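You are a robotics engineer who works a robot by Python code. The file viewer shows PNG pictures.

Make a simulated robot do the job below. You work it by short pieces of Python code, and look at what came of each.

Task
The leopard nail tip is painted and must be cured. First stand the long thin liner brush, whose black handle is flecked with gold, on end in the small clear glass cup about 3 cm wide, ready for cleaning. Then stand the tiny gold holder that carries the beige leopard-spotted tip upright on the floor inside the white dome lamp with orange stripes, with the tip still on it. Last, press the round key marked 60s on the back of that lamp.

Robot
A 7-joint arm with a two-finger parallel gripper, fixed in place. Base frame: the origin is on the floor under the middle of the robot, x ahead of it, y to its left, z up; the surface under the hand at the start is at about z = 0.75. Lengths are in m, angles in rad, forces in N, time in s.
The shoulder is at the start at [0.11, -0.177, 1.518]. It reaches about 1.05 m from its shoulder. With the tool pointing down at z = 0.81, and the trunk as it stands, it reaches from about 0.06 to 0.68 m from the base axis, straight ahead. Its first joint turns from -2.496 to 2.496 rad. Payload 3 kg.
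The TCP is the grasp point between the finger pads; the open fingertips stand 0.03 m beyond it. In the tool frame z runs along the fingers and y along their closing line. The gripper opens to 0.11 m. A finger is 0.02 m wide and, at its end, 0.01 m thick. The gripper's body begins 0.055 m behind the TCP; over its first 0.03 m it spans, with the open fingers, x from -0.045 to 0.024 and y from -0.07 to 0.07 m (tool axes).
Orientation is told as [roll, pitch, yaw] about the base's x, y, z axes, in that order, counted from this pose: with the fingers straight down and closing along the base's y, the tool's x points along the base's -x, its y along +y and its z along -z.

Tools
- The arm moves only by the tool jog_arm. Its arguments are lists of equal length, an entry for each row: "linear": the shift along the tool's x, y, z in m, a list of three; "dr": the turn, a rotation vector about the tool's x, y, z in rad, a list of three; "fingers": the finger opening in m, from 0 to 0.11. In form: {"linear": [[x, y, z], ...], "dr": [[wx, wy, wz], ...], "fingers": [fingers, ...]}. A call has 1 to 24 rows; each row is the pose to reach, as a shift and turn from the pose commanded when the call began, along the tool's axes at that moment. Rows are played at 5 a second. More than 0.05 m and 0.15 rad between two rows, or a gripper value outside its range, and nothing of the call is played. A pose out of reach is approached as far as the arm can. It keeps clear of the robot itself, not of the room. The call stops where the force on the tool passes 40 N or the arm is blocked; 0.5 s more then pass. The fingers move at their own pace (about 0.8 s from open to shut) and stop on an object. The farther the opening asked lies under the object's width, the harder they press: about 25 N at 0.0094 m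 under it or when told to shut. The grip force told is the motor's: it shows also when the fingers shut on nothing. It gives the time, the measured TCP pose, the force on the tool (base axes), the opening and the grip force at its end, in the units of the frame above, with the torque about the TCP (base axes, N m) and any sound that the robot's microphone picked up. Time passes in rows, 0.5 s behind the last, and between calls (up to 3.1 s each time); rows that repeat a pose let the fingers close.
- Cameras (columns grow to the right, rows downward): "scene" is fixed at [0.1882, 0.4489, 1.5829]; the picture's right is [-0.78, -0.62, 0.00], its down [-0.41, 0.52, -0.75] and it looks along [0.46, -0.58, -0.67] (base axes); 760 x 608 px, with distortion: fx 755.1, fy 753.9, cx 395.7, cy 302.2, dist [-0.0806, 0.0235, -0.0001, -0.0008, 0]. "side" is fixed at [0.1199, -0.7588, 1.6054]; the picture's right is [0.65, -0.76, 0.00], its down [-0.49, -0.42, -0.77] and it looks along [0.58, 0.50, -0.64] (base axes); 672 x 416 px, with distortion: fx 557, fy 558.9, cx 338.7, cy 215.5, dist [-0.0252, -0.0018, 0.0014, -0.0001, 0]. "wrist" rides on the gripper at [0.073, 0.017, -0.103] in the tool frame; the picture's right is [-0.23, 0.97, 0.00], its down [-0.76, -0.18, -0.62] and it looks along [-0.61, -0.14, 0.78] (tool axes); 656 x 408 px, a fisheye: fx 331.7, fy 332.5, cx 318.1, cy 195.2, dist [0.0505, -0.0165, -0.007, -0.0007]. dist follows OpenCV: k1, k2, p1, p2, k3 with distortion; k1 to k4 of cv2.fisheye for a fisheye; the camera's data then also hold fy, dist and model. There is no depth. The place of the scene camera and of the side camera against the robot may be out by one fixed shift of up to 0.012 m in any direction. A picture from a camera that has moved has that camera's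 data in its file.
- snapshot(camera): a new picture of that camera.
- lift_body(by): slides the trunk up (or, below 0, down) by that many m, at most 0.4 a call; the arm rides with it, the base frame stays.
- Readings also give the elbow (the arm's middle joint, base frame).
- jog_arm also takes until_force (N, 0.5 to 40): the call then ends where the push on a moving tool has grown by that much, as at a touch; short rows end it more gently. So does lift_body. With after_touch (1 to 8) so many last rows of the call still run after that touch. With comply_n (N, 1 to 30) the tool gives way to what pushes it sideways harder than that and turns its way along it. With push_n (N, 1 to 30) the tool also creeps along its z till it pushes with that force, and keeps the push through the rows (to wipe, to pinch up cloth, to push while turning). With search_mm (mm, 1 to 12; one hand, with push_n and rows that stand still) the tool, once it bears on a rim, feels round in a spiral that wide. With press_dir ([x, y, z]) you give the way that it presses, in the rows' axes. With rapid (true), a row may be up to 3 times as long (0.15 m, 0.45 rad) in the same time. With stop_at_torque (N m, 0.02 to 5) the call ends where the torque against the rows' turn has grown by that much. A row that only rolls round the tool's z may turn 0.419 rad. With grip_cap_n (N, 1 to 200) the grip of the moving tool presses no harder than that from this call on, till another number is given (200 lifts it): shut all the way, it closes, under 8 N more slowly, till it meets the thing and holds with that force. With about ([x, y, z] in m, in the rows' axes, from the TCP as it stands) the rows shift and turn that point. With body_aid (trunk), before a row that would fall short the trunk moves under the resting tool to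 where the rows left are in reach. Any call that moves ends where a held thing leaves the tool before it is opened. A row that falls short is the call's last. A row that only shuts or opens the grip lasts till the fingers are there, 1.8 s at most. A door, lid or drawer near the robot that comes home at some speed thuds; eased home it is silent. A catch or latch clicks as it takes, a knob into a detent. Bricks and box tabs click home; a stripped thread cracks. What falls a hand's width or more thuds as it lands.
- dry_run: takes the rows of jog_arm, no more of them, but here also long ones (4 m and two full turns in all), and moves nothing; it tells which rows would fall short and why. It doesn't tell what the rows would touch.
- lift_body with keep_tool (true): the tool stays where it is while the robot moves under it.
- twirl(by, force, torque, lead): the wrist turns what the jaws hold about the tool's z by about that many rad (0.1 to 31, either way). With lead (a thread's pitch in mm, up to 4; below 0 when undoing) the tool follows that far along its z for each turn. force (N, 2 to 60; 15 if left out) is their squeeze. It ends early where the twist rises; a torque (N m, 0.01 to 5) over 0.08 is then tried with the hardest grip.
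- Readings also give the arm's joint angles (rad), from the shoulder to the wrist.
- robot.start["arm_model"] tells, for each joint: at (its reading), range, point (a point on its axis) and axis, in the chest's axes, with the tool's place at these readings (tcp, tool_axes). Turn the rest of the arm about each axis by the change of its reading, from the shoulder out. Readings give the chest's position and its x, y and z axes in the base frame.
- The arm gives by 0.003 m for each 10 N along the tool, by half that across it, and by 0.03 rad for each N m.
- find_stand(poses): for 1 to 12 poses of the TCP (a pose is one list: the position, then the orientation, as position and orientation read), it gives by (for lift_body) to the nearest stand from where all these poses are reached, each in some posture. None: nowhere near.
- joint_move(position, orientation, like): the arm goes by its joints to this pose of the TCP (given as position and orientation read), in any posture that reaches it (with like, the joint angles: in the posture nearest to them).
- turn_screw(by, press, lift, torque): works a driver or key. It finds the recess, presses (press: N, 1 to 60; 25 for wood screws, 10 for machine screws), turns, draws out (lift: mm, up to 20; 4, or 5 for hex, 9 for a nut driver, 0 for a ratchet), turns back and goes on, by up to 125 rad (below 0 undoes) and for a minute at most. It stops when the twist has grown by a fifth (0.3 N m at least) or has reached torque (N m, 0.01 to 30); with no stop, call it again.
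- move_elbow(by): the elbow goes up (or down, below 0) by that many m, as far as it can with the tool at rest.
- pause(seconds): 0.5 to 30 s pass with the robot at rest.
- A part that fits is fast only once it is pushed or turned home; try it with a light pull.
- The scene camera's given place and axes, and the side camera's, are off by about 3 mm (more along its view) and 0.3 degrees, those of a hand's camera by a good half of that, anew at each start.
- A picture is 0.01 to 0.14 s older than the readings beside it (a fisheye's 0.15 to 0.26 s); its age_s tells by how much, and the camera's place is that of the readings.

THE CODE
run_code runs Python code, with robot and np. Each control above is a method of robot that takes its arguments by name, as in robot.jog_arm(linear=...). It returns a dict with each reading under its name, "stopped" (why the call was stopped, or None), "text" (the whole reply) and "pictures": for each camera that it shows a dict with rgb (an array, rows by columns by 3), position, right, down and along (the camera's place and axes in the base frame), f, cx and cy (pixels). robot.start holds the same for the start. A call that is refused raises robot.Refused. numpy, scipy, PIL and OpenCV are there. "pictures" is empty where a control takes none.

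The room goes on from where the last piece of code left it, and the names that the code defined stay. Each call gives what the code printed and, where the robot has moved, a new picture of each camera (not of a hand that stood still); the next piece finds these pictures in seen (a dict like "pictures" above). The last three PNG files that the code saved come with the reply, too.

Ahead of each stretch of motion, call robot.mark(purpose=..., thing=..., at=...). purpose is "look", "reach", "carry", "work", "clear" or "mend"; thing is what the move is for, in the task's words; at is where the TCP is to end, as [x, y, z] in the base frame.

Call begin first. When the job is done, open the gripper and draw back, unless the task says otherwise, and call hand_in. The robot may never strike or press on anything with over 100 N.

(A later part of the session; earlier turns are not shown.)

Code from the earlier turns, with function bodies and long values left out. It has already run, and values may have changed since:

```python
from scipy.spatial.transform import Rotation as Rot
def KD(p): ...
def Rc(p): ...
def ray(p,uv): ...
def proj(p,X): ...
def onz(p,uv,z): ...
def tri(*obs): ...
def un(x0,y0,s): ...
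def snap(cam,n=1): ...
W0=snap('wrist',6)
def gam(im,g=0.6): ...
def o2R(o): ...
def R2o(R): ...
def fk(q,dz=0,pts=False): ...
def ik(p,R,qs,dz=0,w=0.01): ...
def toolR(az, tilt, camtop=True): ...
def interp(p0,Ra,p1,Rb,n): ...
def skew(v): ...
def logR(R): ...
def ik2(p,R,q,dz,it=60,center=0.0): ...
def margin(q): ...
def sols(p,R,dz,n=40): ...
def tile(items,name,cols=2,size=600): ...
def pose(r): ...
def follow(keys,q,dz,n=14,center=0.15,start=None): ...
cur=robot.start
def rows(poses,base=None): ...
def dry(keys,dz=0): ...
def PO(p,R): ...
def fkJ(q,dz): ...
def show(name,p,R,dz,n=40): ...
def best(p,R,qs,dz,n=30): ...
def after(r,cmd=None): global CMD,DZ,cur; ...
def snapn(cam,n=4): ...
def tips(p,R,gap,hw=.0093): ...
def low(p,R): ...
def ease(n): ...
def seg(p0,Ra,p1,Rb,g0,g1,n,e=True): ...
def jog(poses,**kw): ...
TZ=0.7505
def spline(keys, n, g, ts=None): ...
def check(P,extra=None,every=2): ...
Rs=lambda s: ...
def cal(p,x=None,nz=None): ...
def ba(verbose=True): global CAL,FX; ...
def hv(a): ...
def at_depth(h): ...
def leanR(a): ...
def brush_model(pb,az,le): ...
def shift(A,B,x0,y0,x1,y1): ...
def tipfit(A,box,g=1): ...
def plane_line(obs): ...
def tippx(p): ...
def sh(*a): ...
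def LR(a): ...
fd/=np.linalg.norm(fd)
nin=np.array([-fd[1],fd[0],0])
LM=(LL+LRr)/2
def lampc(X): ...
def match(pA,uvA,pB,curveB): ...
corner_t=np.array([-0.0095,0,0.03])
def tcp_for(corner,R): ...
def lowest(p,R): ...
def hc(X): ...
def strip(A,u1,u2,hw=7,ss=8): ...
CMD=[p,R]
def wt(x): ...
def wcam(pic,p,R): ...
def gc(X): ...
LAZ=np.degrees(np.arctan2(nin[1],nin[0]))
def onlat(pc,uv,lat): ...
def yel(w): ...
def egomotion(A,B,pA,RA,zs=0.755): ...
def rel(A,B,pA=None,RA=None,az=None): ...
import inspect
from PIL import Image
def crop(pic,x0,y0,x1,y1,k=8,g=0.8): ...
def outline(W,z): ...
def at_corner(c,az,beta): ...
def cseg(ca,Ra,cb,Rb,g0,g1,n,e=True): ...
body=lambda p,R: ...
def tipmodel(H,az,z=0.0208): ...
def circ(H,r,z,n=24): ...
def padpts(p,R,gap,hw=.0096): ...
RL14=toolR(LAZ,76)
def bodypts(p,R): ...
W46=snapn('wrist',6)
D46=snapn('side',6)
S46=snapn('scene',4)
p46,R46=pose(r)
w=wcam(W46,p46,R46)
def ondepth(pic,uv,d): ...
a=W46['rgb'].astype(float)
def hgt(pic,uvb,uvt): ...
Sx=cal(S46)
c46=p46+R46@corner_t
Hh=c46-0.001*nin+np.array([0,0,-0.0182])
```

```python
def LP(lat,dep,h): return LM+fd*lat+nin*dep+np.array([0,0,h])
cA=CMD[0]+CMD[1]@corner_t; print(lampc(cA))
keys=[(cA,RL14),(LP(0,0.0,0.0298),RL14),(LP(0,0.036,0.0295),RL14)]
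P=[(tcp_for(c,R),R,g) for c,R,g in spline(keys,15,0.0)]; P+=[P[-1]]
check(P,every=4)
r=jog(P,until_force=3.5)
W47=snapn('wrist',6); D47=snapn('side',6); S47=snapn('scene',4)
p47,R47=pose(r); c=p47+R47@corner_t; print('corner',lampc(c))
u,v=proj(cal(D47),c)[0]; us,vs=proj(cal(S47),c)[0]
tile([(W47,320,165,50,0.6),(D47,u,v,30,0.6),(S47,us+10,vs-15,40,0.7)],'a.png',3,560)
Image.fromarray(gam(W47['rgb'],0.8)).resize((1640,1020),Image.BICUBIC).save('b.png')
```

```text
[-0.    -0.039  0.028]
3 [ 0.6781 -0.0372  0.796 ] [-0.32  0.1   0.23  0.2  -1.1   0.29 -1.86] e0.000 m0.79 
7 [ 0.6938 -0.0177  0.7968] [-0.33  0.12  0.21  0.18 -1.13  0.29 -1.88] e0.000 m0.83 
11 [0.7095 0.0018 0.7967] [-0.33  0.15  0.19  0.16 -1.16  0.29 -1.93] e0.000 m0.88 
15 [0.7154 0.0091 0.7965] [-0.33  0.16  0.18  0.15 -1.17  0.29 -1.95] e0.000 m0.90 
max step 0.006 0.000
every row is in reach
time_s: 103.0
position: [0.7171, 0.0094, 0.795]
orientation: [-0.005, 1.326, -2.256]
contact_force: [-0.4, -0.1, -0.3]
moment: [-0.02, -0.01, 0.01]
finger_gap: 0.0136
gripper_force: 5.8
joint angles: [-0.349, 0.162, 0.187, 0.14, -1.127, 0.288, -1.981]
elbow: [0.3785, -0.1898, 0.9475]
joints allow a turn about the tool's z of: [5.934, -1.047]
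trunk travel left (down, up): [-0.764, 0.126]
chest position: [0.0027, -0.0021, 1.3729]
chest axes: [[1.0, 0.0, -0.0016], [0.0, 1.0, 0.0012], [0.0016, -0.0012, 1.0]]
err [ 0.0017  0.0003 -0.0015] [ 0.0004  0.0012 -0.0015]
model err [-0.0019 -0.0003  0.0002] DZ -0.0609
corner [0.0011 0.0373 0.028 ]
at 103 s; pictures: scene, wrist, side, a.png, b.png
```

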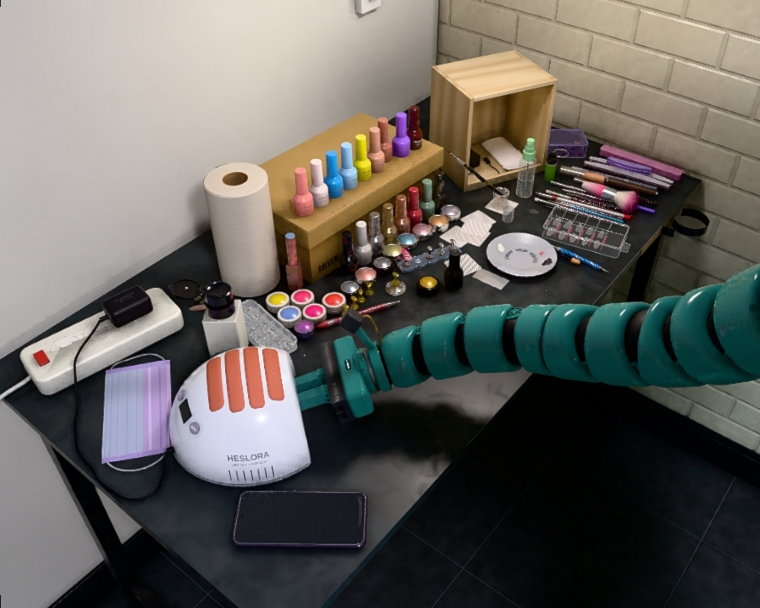

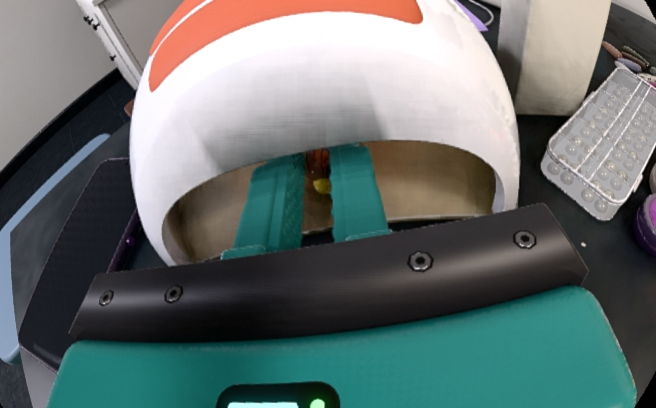

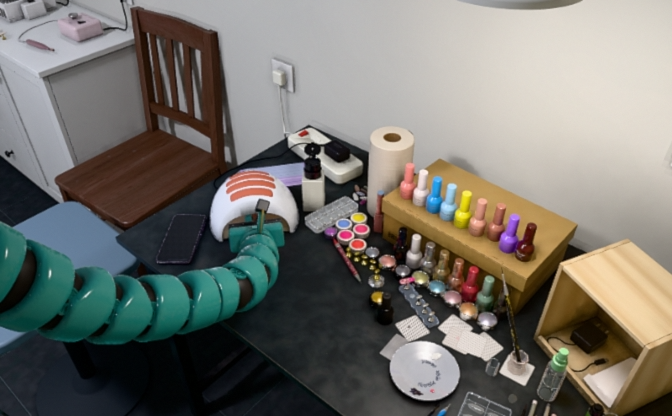

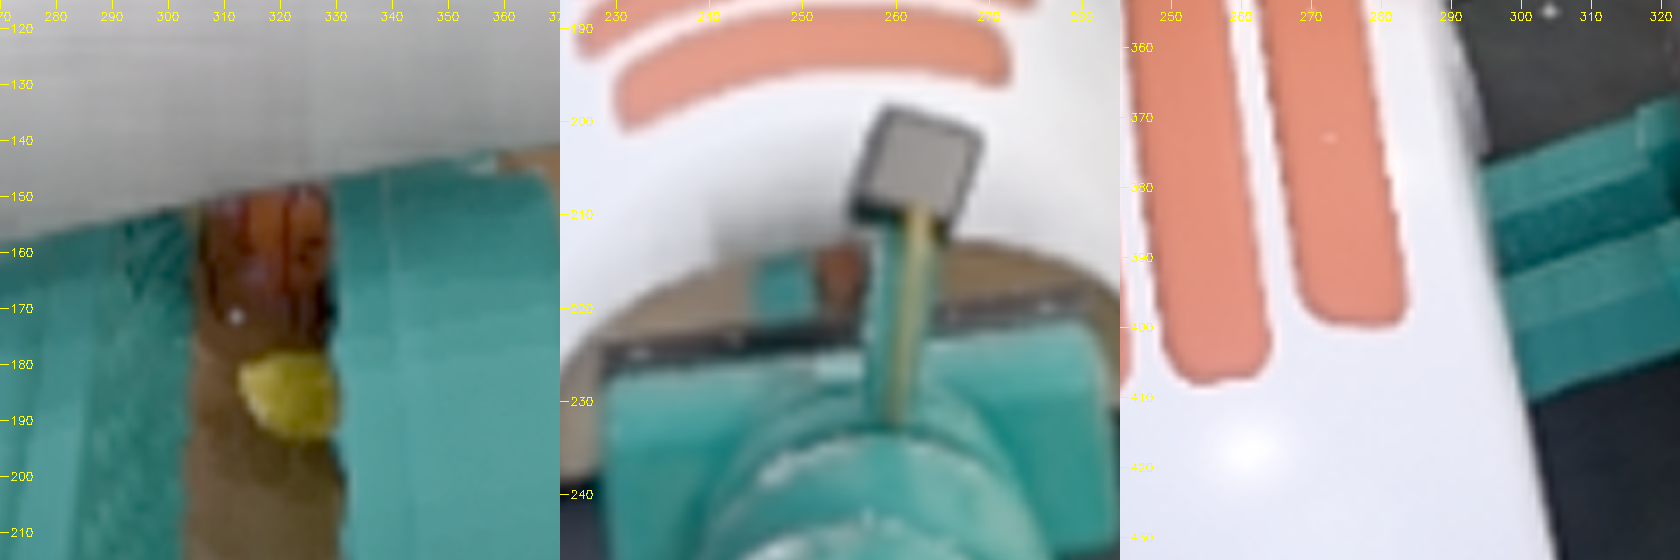

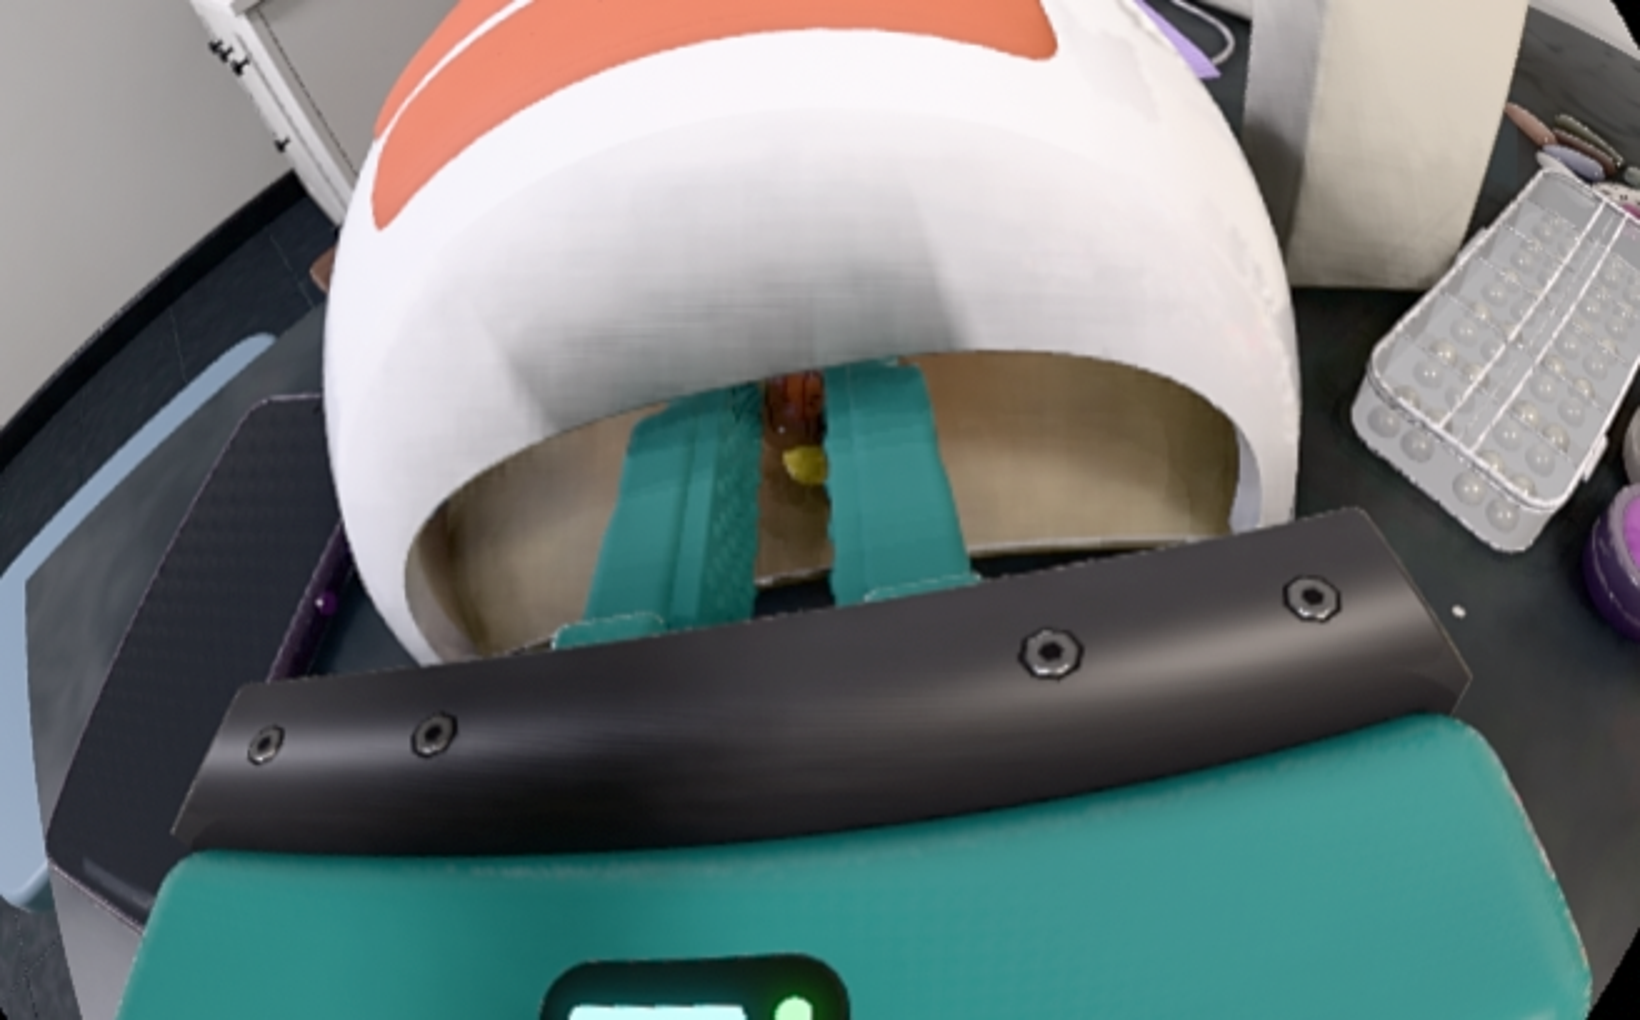

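```python
w7=wcam(W47,p47,R47)
def edge(pic,u,v0,v1,ch,sign):
    col=pic['rgb'].astype(float)[v0:v1,u-1:u+2].mean(1)@np.array(ch); g=sign*np.diff(col); k=int(np.argmax(g))
    a,b,c=g[max(k-1,0)],g[k],g[min(k+1,len(g)-1)]; return v0+k+.5+0.5*(a-c)/(a-2*b+c)
A6=[(u,edge(W46,u,20,75,[0,0,1],-1)) for u in range(240,400,4)]
A7=[(u,edge(W47,u,130,185,[0,0,1],-1)) for u in list(range(216,256,4))+[312,318,324]+list(range(368,440,4))]
def match(A,wa,B,wb,ds):
    out=[]
    for d in ds:
        a=np.array([lampc(ondepth(wa,x,d)) for x in A]); b=np.array([lampc(ondepth(wb,x,d)) for x in B])
        ok=(b[:,0]>a[:,0].min())&(b[:,0]<a[:,0].max())
        out.append((d,np.median(b[ok,2]-np.interp(b[ok,0],a[:,0],a[:,2]))*1000,np.max(a[:,2])*1000))
    return np.round(np.array(out),3)
print(match(A6,w,A7,w7,[0,.002,.004,.006,.008,.01]))
F6=[(u,edge(W46,u,108,124,[1,1,1],-1)) for u in range(366,430,4)]
F7=[(u,edge(W47,u,212,224,[1,1,1],-1)) for u in range(392,436,4)]
print(F6[:3],F7[:3]); 
for z in (0.002,.003,.004,.005,.006):
    a=np.array([lampc(onz(w,x,TZ+z)) for x in F6]); b=np.array([lampc(onz(w7,x,TZ+z)) for x in F7])
    print(z,np.round(np.median(b[:,1]-np.interp(b[:,0],a[:,0],a[:,1]))*1000,2),np.round(b[0]*1000,1))
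tile([(W47,410,218,14,0.7),(W47,320,192,16,0.5)],'a.png',2,600)
```

```text
[[ 0.     2.779 66.747]
 [ 0.002  1.797 65.794]
 [ 0.004  0.772 64.84 ]
 [ 0.006 -0.203 63.887]
 [ 0.008 -1.177 62.933]
 [ 0.01  -2.182 61.98 ]]
[(366, np.float64(117.5151953690304)), (370, np.float64(116.88477366255144)), (374, np.float64(116.4688995215311))] [(392, np.float64(219.59819413092552)), (396, np.float64(219.58507462686566)), (400, np.float64(219.59375))]
0.002 0.94 [29.  13.1  2. ]
0.003 1.5 [28.9 12.5  3. ]
0.004 2.06 [28.8 11.9  4. ]
0.005 2.62 [28.8 11.3  5. ]
0.006 3.18 [28.7 10.7  6. ]
at 103 s; pictures: a.png
```

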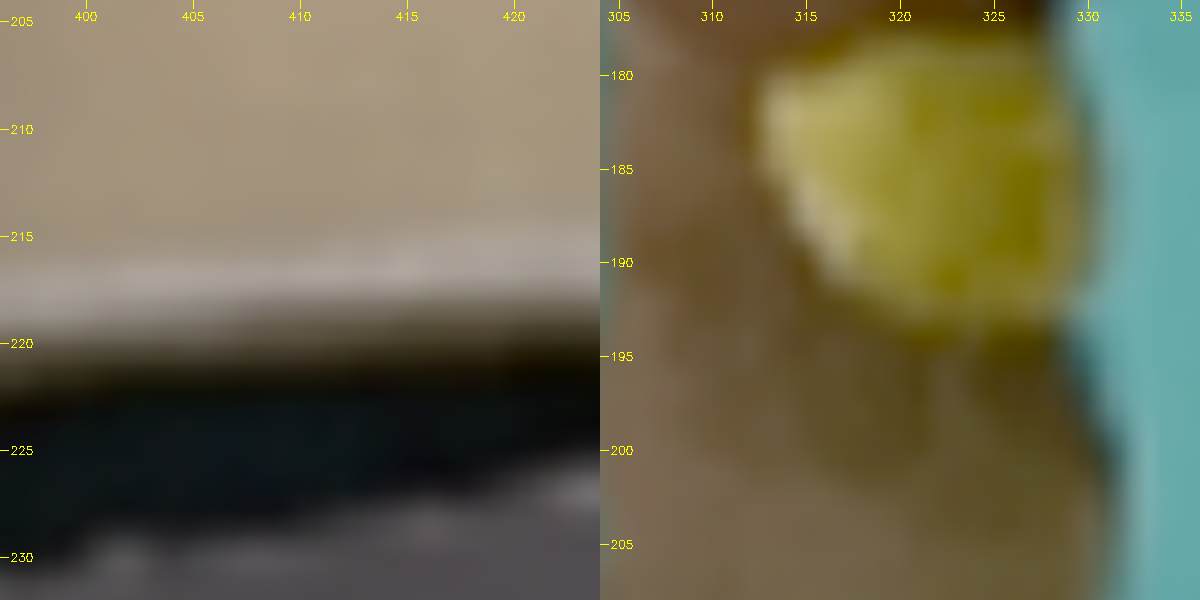

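```python
cA=CMD[0]+CMD[1]@corner_t
keys=[(cA,RL14),(LP(0,0.048,0.0285),RL14),(LP(0,0.056,0.0268),RL14)]
P=[(tcp_for(c,R),R,g) for c,R,g in spline(keys,7,0.0)]; P+=[P[-1]]*2
r=jog(P,until_force=3)
W48=snapn('wrist',10)
p48,R48=pose(r); c=p48+R48@corner_t; print('corner',lampc(c))
W47b=W47
def enh(pic,lo,hi):
    q=dict(pic); q['rgb']=np.clip((pic['rgb'].astype(float)-lo)/(hi-lo)*255,0,255).astype('uint8'); return q
tile([(enh(W47,20,130),320,195,22,1.0),(enh(W48,20,130),320,195,22,1.0)],'a.png',2,700)
```

```text
time_s: 105.0
position: [0.7295, 0.0238, 0.7919]
orientation: [-0.007, 1.325, -2.256]
contact_force: [0.0, -0.1, -0.1]
mean force: [0.1, 0.0, -0.02]
moment: [-0.01, 0.02, 0.01]
finger_gap: 0.0136
gripper_force: 4.9
joint angles: [-0.335, 0.19, 0.162, 0.105, -1.129, 0.291, -2.063]
elbow: [0.3976, -0.1737, 0.9569]
joints allow a turn about the tool's z of: [5.76, -0.873]
trunk travel left (down, up): [-0.764, 0.126]
chest position: [0.0029, -0.002, 1.3729]
chest axes: [[1.0, 0.0, -0.0017], [0.0, 1.0, 0.0012], [0.0017, -0.0012, 1.0]]
err [ 0.0015 -0.0008 -0.0019] [-0.0001  0.0022  0.0005]
model err [-0.0032 -0.0003 -0.0024] DZ -0.0609
corner [0.0017 0.0563 0.0249]
at 105 s; pictures: scene, wrist, side, a.png
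```

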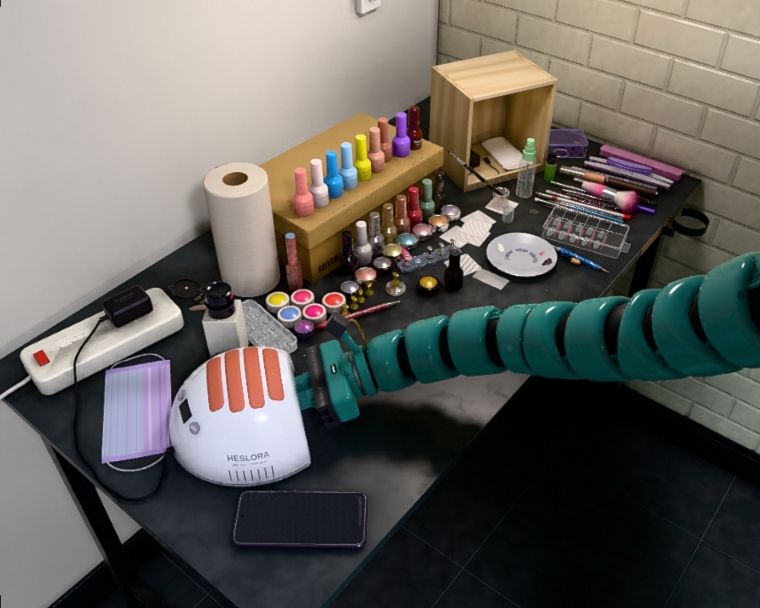

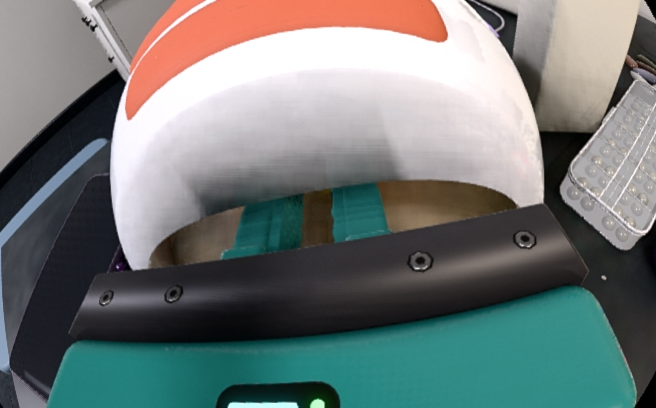

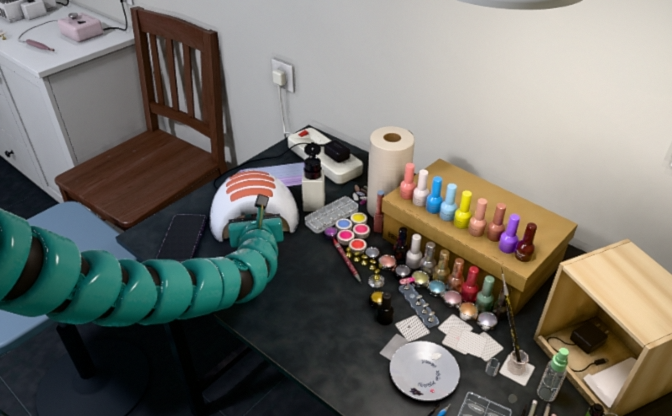

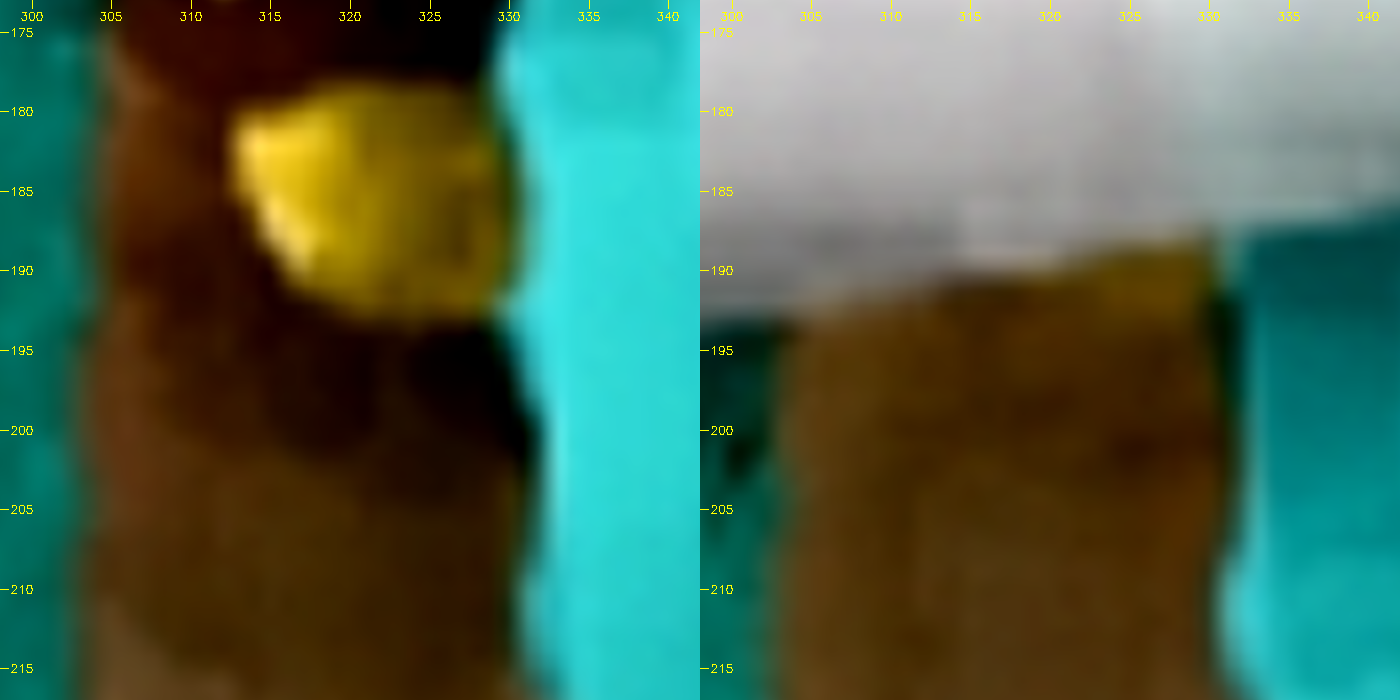

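```python
p0=CMD[0].copy()
P=[(p0+np.array([0,0,-0.0003*(i+1)]),RL14,0.0) for i in range(12)]
r=jog(P,until_force=1.0)
W49=snapn('wrist',10)
p49,R49=pose(r); c=p49+R49@corner_t; print('corner',lampc(c))
print(rel(W48,W49,p48,R48,LAZ))
tile([(enh(W48,20,130),320,195,22,1.0),(enh(W49,20,130),320,195,22,1.0)],'a.png',2,700)
```

```text
time_s: 108.0
position: [0.729, 0.0257, 0.7898]
orientation: [-0.007, 1.325, -2.256]
contact_force: [-0.4, 0.1, -0.5]
moment: [-0.04, 0.0, -0.03]
finger_gap: 0.0136
gripper_force: 5.4
joint angles: [-0.33, 0.194, 0.159, 0.099, -1.127, 0.291, -2.08]
elbow: [0.4019, -0.1709, 0.9574]
joints allow a turn about the tool's z of: [5.76, -0.873]
trunk travel left (down, up): [-0.764, 0.126]
chest position: [0.0028, -0.002, 1.3729]
chest axes: [[1.0, 0.0, -0.0017], [0.0, 1.0, 0.0012], [0.0017, -0.0012, 1.0]]
stopped in row 12: the force on the tool changed by as much as was asked; the commanded pose now lies on the row's line, as far along as the tool got
err [ 0.001   0.0011 -0.0004] [-0.0001  0.0022  0.0005]
model err [-0.0008 -0.0032 -0.0023] DZ -0.0609
corner [0.0001 0.0575 0.0228]
(array([ 0.75, -0.26, -2.43]), array([ 0.44, -0.2 ,  0.02]))
at 108 s; pictures: scene, wrist, side, a.png
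```

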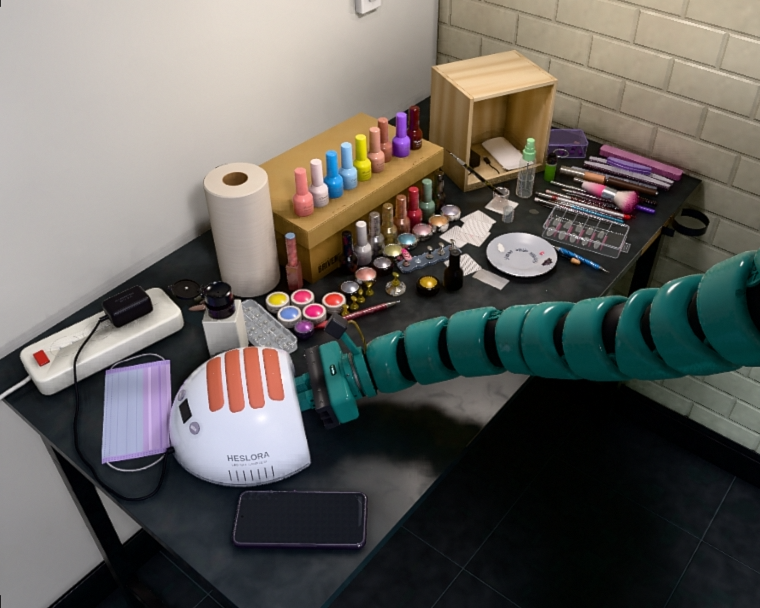

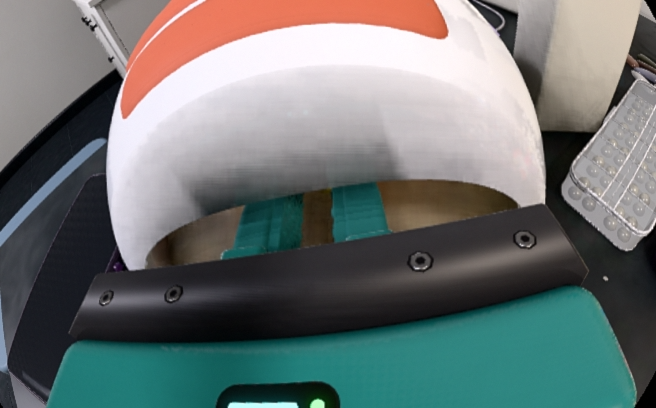

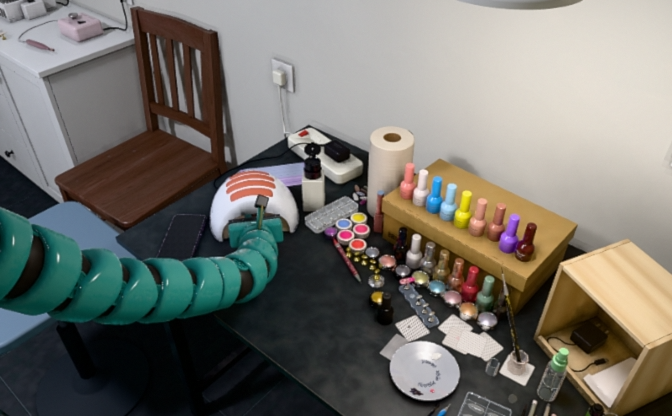

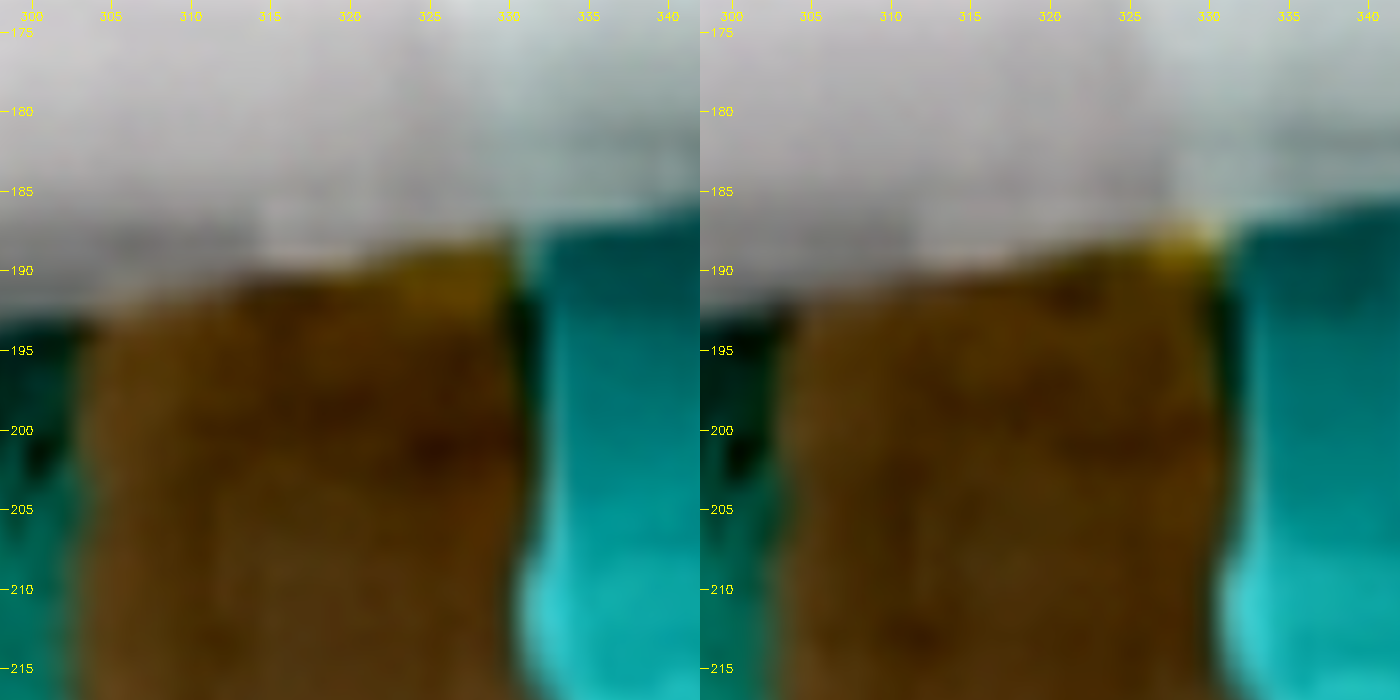

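```python
pA,RA=CMD
pB=pA-0.105*nin+np.array([0,0,0.004])
robot.mark(purpose='clear',thing='tiny gold holder with the leopard tip',at=pB.tolist())
P=[(pA,RA,0.018),(pA,RA,0.026),(pA,RA,0.034),(pA,RA,0.034)]
P+=[(pA+(pB-pA)*s*np.array([1,1,s]),RA,0.034) for s in ease(10)]
P+=[P[-1]]
r=jog(P)
W50=snapn('wrist',10); D50=snapn('side',8)
p50,R50=pose(r); c=p50+R50@corner_t; print('corner',lampc(c))
w=wcam(W50,p50,R50); HL=LP(0,0.057,0.004)
u,v=proj(w,HL+[0,0,.012])[0]; ud,vd=proj(cal(D50),HL+[0,0,.012])[0]
tile([(W50,u,v,35,0.55),(D50,ud,vd,20,0.55)],'a.png',2,750)
```

```text
time_s: 111.7
position: [0.6622, -0.0574, 0.7938]
orientation: [-0.018, 1.322, -2.269]
contact_force: [0.0, 0.0, -0.2]
moment: [0.0, -0.02, 0.0]
finger_gap: 0.0339
gripper_force: 0.0
joint angles: [-0.304, 0.082, 0.248, 0.215, -1.068, 0.295, -1.861]
elbow: [0.3156, -0.2494, 0.9323]
joints allow a turn about the tool's z of: [5.061, -1.222]
trunk travel left (down, up): [-0.764, 0.126]
chest position: [0.0023, -0.0025, 1.3729]
chest axes: [[1.0, 0.0, -0.0013], [0.0, 1.0, 0.0015], [0.0013, -0.0015, 1.0]]
err [-0.0009 -0.0014  0.    ] [-0.0006  0.004  -0.0023]
model err [-0.0011  0.0012 -0.0019] DZ -0.0609
corner [ 0.0003 -0.0492  0.0267]
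at 112 s; pictures: scene, wrist, side, a.png
```

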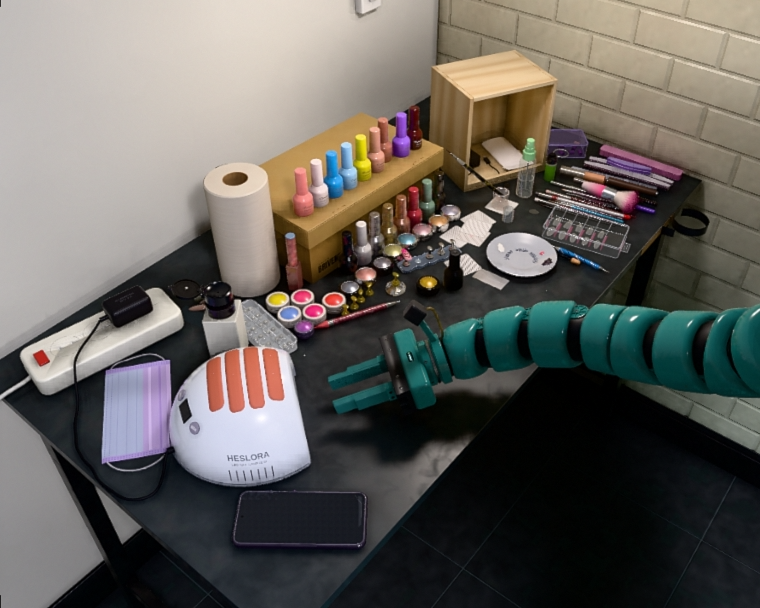

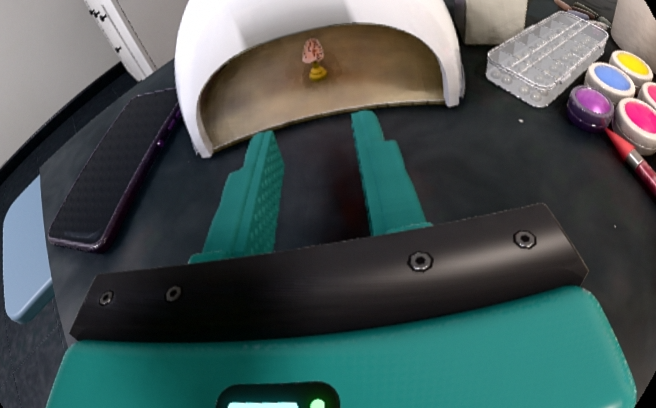

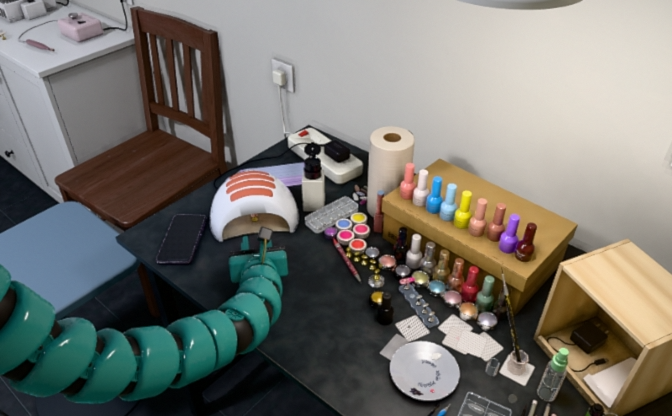

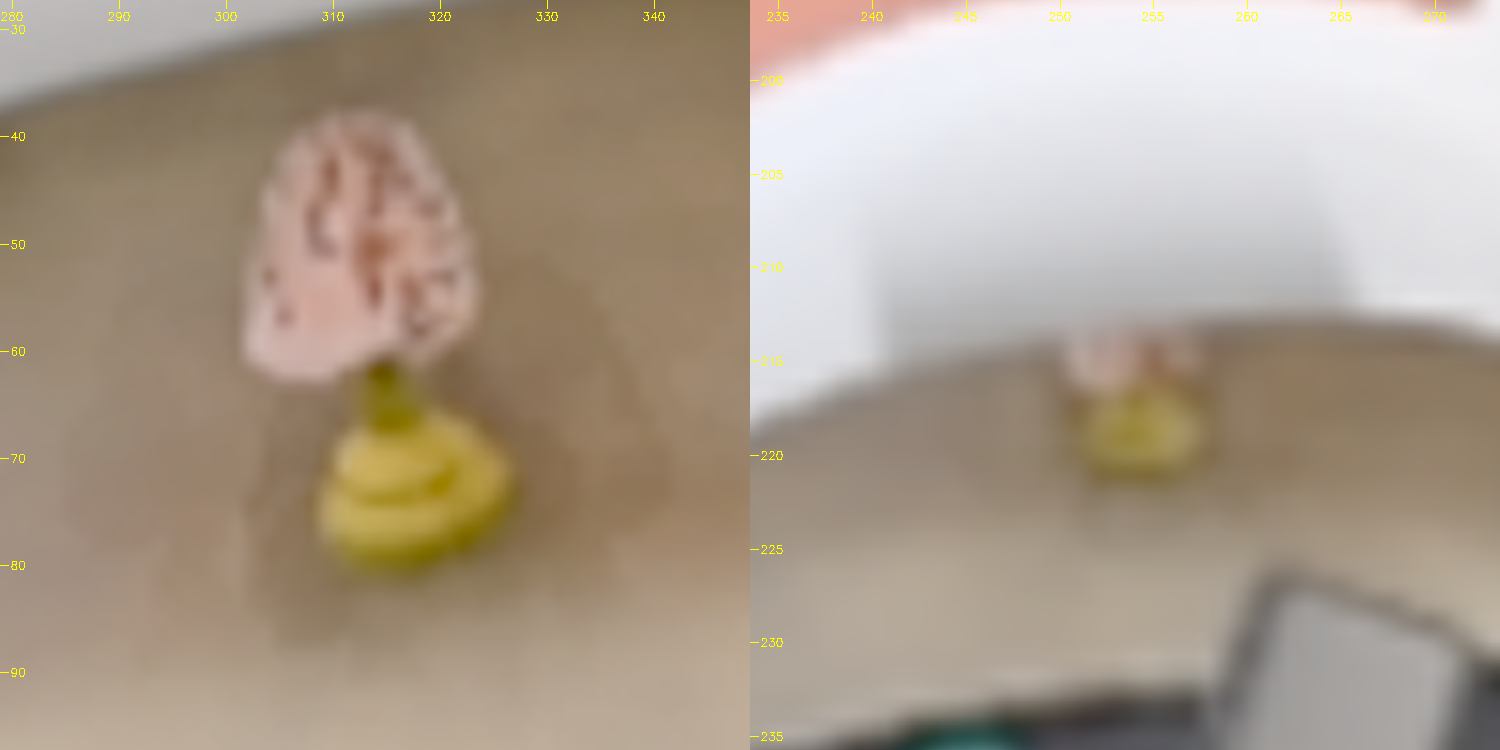

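```python
Hf=onz(w,(317.6,73.8),TZ+0.004+0.0015); Hf[2]=TZ+0.004; print('holder',Hf,np.round(lampc(Hf)*1000,1))
stem=np.array([Hf+[0,0,z] for z in np.arange(0,.021,.003)])
K1=np.array([0.7564,0.1393,0.8253]); K2=np.array([0.80,0.105,0.823]); print(lampc(K1),lampc(K2))
S50=snapn('scene',16); Sx=cal(S50)
u,v=proj(Sx,(K1+K2)/2)[0]; u0,v0=proj(W0,(K1+K2)/2)[0]
tile([(w,315,60,30,0.55,[circ(Hf,.006,0),stem,tipmodel(Hf+.001*fd,LAZ)]),(Sx,u,v,32,1.6,[[K1,K2]]),(W0,u0,v0,32,1.6,[[K1,K2]])],'a.png',3,560)
qn=np.array(cur['joint angles'])
def rollR(az,tilt,roll): return toolR(az,tilt)@Rot.from_rotvec([0,0,np.radians(roll)]).as_matrix()
for az in (10,30,50,70):
  for tilt in (15,25,35):
    for roll in (-30,0,30):
        R=rollR(az,tilt,roll); p=tcp_for(K1,R); s='az%d t%d r%d'%(az,tilt,roll)
        for dz in (DZ,DZ-0.1,DZ-0.2):
            q=qn.copy()
            for pp,RR,g in seg(CMD[0],CMD[1],p,R,0,0,6,False): q,e=ik2(pp,RR,q,dz,center=0.1)
            q,e=best(p,R,q,dz,6); s+=' | %s e%.3f m%.2f'%(np.round(q,2).tolist(),e,margin(q))
        print(s)
```

```text
holder [0.7459 0.0463 0.7545] [ 0.3 57.3  4. ]
[-0.0499  0.1363  0.0748] [0.0056 0.137  0.0725]
az10 t15 r-30 | [-1.02, 0.39, 0.33, 0.04, -2.86, 0.38, -0.34] e0.054 m0.00 | [-0.95, 0.37, 0.33, 0.15, -2.86, 0.52, -0.27] e0.040 m0.00 | [-0.8, 0.37, 0.27, 0.26, -2.86, 0.64, -0.22] e0.031 m0.00
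az10 t15 r0 | [-0.89, 0.34, 0.27, 0.12, -2.86, 0.44, 0.26] e0.050 m0.00 | [-0.91, 0.36, 0.31, 0.17, -2.86, 0.53, 0.26] e0.037 m0.00 | [-1.15, 0.43, 0.48, 0.13, -2.86, 0.56, 0.14] e0.036 m0.00
az10 t15 r30 | [-0.89, 0.34, 0.27, 0.12, -2.86, 0.44, 0.77] e0.047 m0.00 | [-1.08, 0.4, 0.41, 0.09, -2.86, 0.48, 0.68] e0.033 m0.00 | [-1.15, 0.43, 0.49, 0.13, -2.86, 0.55, 0.65] e0.032 m0.00
az10 t25 r-30 | [-1.07, 0.33, 0.35, 0.09, -2.86, 0.36, -0.25] e0.024 m0.00 | [-1.14, 0.36, 0.43, 0.14, -2.86, 0.44, -0.28] e0.001 m0.00 | [-1.13, 0.38, 0.46, 0.2, -2.86, 0.54, -0.29] e0.003 m0.00
az10 t25 r0 | [-1.16, 0.38, 0.41, 0.01, -2.86, 0.3, 0.15] e0.021 m0.00 | [-1.12, 0.36, 0.43, 0.14, -2.86, 0.44, 0.23] e0.000 m0.00 | [-1.11, 0.38, 0.46, 0.2, -2.86, 0.54, 0.23] e0.002 m0.00
az10 t25 r30 | [-1.14, 0.38, 0.4, 0.02, -2.86, 0.3, 0.68] e0.018 m0.00 | [-1.02, 0.33, 0.38, 0.18, -2.86, 0.48, 0.8] e0.000 m0.00 | [-1.03, 0.36, 0.41, 0.23, -2.86, 0.56, 0.78] e0.000 m0.00
az10 t35 r-30 | [-1.18, 0.29, 0.4, 0.11, -2.86, 0.3, -0.15] e0.000 m0.00 | [-1.08, 0.26, 0.42, 0.24, -2.81, 0.45, -0.09] e0.000 m0.05 | [-1.02, 0.29, 0.43, 0.3, -2.8, 0.54, -0.11] e0.000 m0.06
az10 t35 r0 | [-1.16, 0.28, 0.4, 0.12, -2.85, 0.31, 0.37] e0.000 m0.01 | [-1.06, 0.26, 0.42, 0.25, -2.81, 0.45, 0.43] e0.000 m0.06 | [-1.01, 0.29, 0.43, 0.3, -2.79, 0.54, 0.41] e0.000 m0.07
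az10 t35 r30 | [-1.14, 0.27, 0.4, 0.13, -2.84, 0.32, 0.9] e0.000 m0.02 | [-1.05, 0.25, 0.42, 0.26, -2.79, 0.45, 0.96] e0.000 m0.07 | [-0.99, 0.29, 0.43, 0.31, -2.77, 0.55, 0.93] e0.000 m0.09
az30 t15 r-30 | [-0.88, 0.41, 0.27, 0.02, -2.86, 0.37, -0.75] e0.032 m0.00 | [-0.79, 0.37, 0.24, 0.17, -2.86, 0.53, -0.63] e0.014 m0.00 | [-0.8, 0.4, 0.27, 0.21, -2.86, 0.61, -0.62] e0.018 m0.00
az30 t15 r0 | [-0.87, 0.41, 0.27, 0.02, -2.86, 0.37, -0.23] e0.034 m0.00 | [-0.78, 0.37, 0.24, 0.17, -2.86, 0.53, -0.11] e0.016 m0.00 | [-1.05, 0.45, 0.43, 0.12, -2.86, 0.55, -0.23] e0.020 m0.00
az30 t15 r30 | [-0.84, 0.4, 0.26, 0.03, -2.86, 0.38, 0.29] e0.030 m0.00 | [-0.95, 0.43, 0.35, 0.08, -2.86, 0.47, 0.29] e0.018 m0.00 | [-1.03, 0.45, 0.42, 0.12, -2.86, 0.55, 0.29] e0.018 m0.00
az30 t25 r-30 | [-0.94, 0.35, 0.32, 0.08, -2.75, 0.35, -0.73] e0.000 m0.11 | [-0.96, 0.32, 0.38, 0.2, -2.69, 0.48, -0.62] e0.000 m0.18 | [-0.93, 0.36, 0.39, 0.25, -2.7, 0.57, -0.58] e0.000 m0.17
az30 t25 r0 | [-0.92, 0.35, 0.31, 0.08, -2.76, 0.34, -0.23] e0.000 m0.10 | [-0.95, 0.33, 0.38, 0.19, -2.69, 0.47, -0.11] e0.000 m0.17 | [-0.92, 0.36, 0.38, 0.24, -2.7, 0.57, -0.08] e0.000 m0.16
az30 t25 r30 | [-0.92, 0.35, 0.32, 0.07, -2.75, 0.34, 0.28] e0.000 m0.12 | [-0.94, 0.33, 0.38, 0.19, -2.68, 0.48, 0.41] e0.000 m0.18 | [-0.9, 0.36, 0.39, 0.25, -2.69, 0.57, 0.44] e0.000 m0.17
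az30 t35 r-30 | [-1.06, 0.26, 0.4, 0.15, -2.53, 0.32, -0.64] e0.000 m0.33 | [-0.94, 0.25, 0.4, 0.27, -2.56, 0.44, -0.49] e0.000 m0.30 | [-0.88, 0.28, 0.41, 0.32, -2.55, 0.53, -0.45] e0.000 m0.31
az30 t35 r0 | [-1.07, 0.26, 0.41, 0.14, -2.51, 0.31, -0.16] e0.000 m0.35 | [-0.93, 0.25, 0.4, 0.27, -2.56, 0.44, 0.02] e0.000 m0.31 | [-0.87, 0.29, 0.41, 0.32, -2.55, 0.53, 0.06] e0.000 m0.31
az30 t35 r30 | [-1.08, 0.26, 0.42, 0.13, -2.48, 0.31, 0.34] e0.000 m0.38 | [-0.91, 0.25, 0.4, 0.27, -2.55, 0.44, 0.53] e0.000 m0.31 | [-0.85, 0.29, 0.41, 0.32, -2.54, 0.53, 0.58] e0.000 m0.32
az50 t15 r-30 | [-0.72, 0.43, 0.19, -0.01, -2.86, 0.36, -1.14] e0.021 m0.00 | [-0.79, 0.43, 0.25, 0.09, -2.86, 0.48, -1.08] e0.001 m0.00 | [-0.81, 0.44, 0.28, 0.15, -2.86, 0.58, -1.04] e0.001 m0.00
az50 t15 r0 | [-0.68, 0.43, 0.17, 0.01, -2.86, 0.37, -0.61] e0.022 m0.00 | [-0.81, 0.44, 0.27, 0.07, -2.86, 0.47, -0.59] e0.005 m0.00 | [-0.84, 0.46, 0.31, 0.13, -2.86, 0.57, -0.55] e0.005 m0.00
az50 t15 r30 | [-0.67, 0.43, 0.17, 0.01, -2.86, 0.37, -0.09] e0.023 m0.00 | [-0.8, 0.45, 0.27, 0.06, -2.86, 0.47, -0.08] e0.006 m0.00 | [-0.84, 0.46, 0.31, 0.13, -2.86, 0.57, -0.04] e0.006 m0.00
az50 t25 r-30 | [-0.82, 0.36, 0.28, 0.07, -2.62, 0.36, -1.2] e0.000 m0.24 | [-0.87, 0.34, 0.35, 0.19, -2.56, 0.49, -1.03] e0.000 m0.30 | [-0.83, 0.37, 0.36, 0.24, -2.57, 0.58, -0.96] e0.000 m0.29
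az50 t25 r0 | [-0.79, 0.38, 0.26, 0.06, -2.64, 0.35, -0.7] e0.000 m0.22 | [-0.86, 0.35, 0.35, 0.17, -2.57, 0.48, -0.54] e0.000 m0.29 | [-0.83, 0.37, 0.36, 0.23, -2.59, 0.57, -0.46] e0.000 m0.28
az50 t25 r30 | [-0.76, 0.38, 0.25, 0.05, -2.65, 0.35, -0.19] e0.000 m0.21 | [-0.85, 0.35, 0.35, 0.17, -2.58, 0.48, -0.03] e0.000 m0.29 | [-0.82, 0.38, 0.36, 0.22, -2.59, 0.57, 0.05] e0.000 m0.27
az50 t35 r-30 | [-0.89, 0.28, 0.35, 0.14, -2.33, 0.34, -1.19] e0.000 m0.54 | [-0.82, 0.27, 0.37, 0.25, -2.36, 0.45, -0.96] e0.000 m0.51 | [-0.76, 0.3, 0.38, 0.3, -2.36, 0.54, -0.86] e0.000 m0.43
az50 t35 r0 | [-0.9, 0.29, 0.36, 0.12, -2.32, 0.34, -0.72] e0.000 m0.54 | [-0.82, 0.28, 0.37, 0.24, -2.36, 0.45, -0.46] e0.000 m0.50 | [-0.76, 0.31, 0.38, 0.29, -2.37, 0.54, -0.36] e0.000 m0.43
az50 t35 r30 | [-0.9, 0.3, 0.36, 0.11, -2.31, 0.33, -0.24] e0.000 m0.53 | [-0.81, 0.28, 0.38, 0.23, -2.35, 0.45, 0.04] e0.000 m0.51 | [-0.75, 0.31, 0.38, 0.29, -2.37, 0.54, 0.15] e0.000 m0.44
az70 t15 r-30 | [-0.55, 0.46, 0.1, -0.05, -2.86, 0.35, -1.52] e0.019 m0.00 | [-0.64, 0.45, 0.17, 0.07, -2.86, 0.49, -1.44] e0.000 m0.00 | [-0.72, 0.47, 0.23, 0.13, -2.84, 0.59, -1.4] e0.000 m0.02
az70 t15 r0 | [-0.55, 0.46, 0.1, -0.04, -2.86, 0.36, -0.99] e0.025 m0.00 | [-0.6, 0.45, 0.15, 0.07, -2.86, 0.49, -0.91] e0.004 m0.00 | [-0.67, 0.47, 0.2, 0.12, -2.86, 0.58, -0.88] e0.001 m0.00
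az70 t15 r30 | [-0.54, 0.47, 0.1, -0.05, -2.86, 0.34, -0.49] e0.027 m0.00 | [-0.65, 0.48, 0.19, 0.02, -2.86, 0.45, -0.45] e0.010 m0.00 | [-0.69, 0.48, 0.22, 0.1, -2.86, 0.57, -0.38] e0.004 m0.00
az70 t25 r-30 | [-0.53, 0.41, 0.12, 0.02, -2.66, 0.37, -1.61] e0.000 m0.20 | [-0.75, 0.38, 0.3, 0.14, -2.54, 0.5, -1.47] e0.000 m0.32 | [-0.74, 0.4, 0.31, 0.2, -2.54, 0.59, -1.36] e0.000 m0.26
az70 t25 r0 | [-0.35, 0.43, 0.01, -0.0, -2.74, 0.34, -1.06] e0.002 m0.12 | [-0.74, 0.39, 0.29, 0.12, -2.57, 0.49, -0.98] e0.000 m0.29 | [-0.73, 0.41, 0.31, 0.18, -2.57, 0.58, -0.87] e0.000 m0.29
az70 t25 r30 | [-0.38, 0.41, 0.03, 0.02, -2.74, 0.36, -0.54] e0.007 m0.12 | [-0.72, 0.4, 0.27, 0.11, -2.59, 0.48, -0.48] e0.000 m0.27 | [-0.72, 0.42, 0.3, 0.17, -2.58, 0.58, -0.37] e0.000 m0.28
az70 t35 r-30 | [-0.66, 0.35, 0.24, 0.08, -2.33, 0.38, -1.73] e0.000 m0.53 | [-0.71, 0.32, 0.32, 0.19, -2.28, 0.49, -1.47] e0.000 m0.58 | [-0.67, 0.35, 0.34, 0.25, -2.28, 0.57, -1.31] e0.000 m0.35
az70 t35 r0 | [-0.63, 0.37, 0.23, 0.05, -2.35, 0.37, -1.25] e0.000 m0.51 | [-0.72, 0.33, 0.32, 0.17, -2.3, 0.48, -0.98] e0.000 m0.57 | [-0.68, 0.36, 0.33, 0.23, -2.3, 0.56, -0.82] e0.000 m0.36
az70 t35 r30 | [-0.58, 0.39, 0.2, 0.03, -2.37, 0.36, -0.77] e0.000 m0.49 | [-0.71, 0.34, 0.32, 0.16, -2.31, 0.48, -0.49] e0.000 m0.56 | [-0.67, 0.36, 0.33, 0.22, -2.31, 0.56, -0.32] e0.000 m0.37
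at 112 s; pictures: a.png
```

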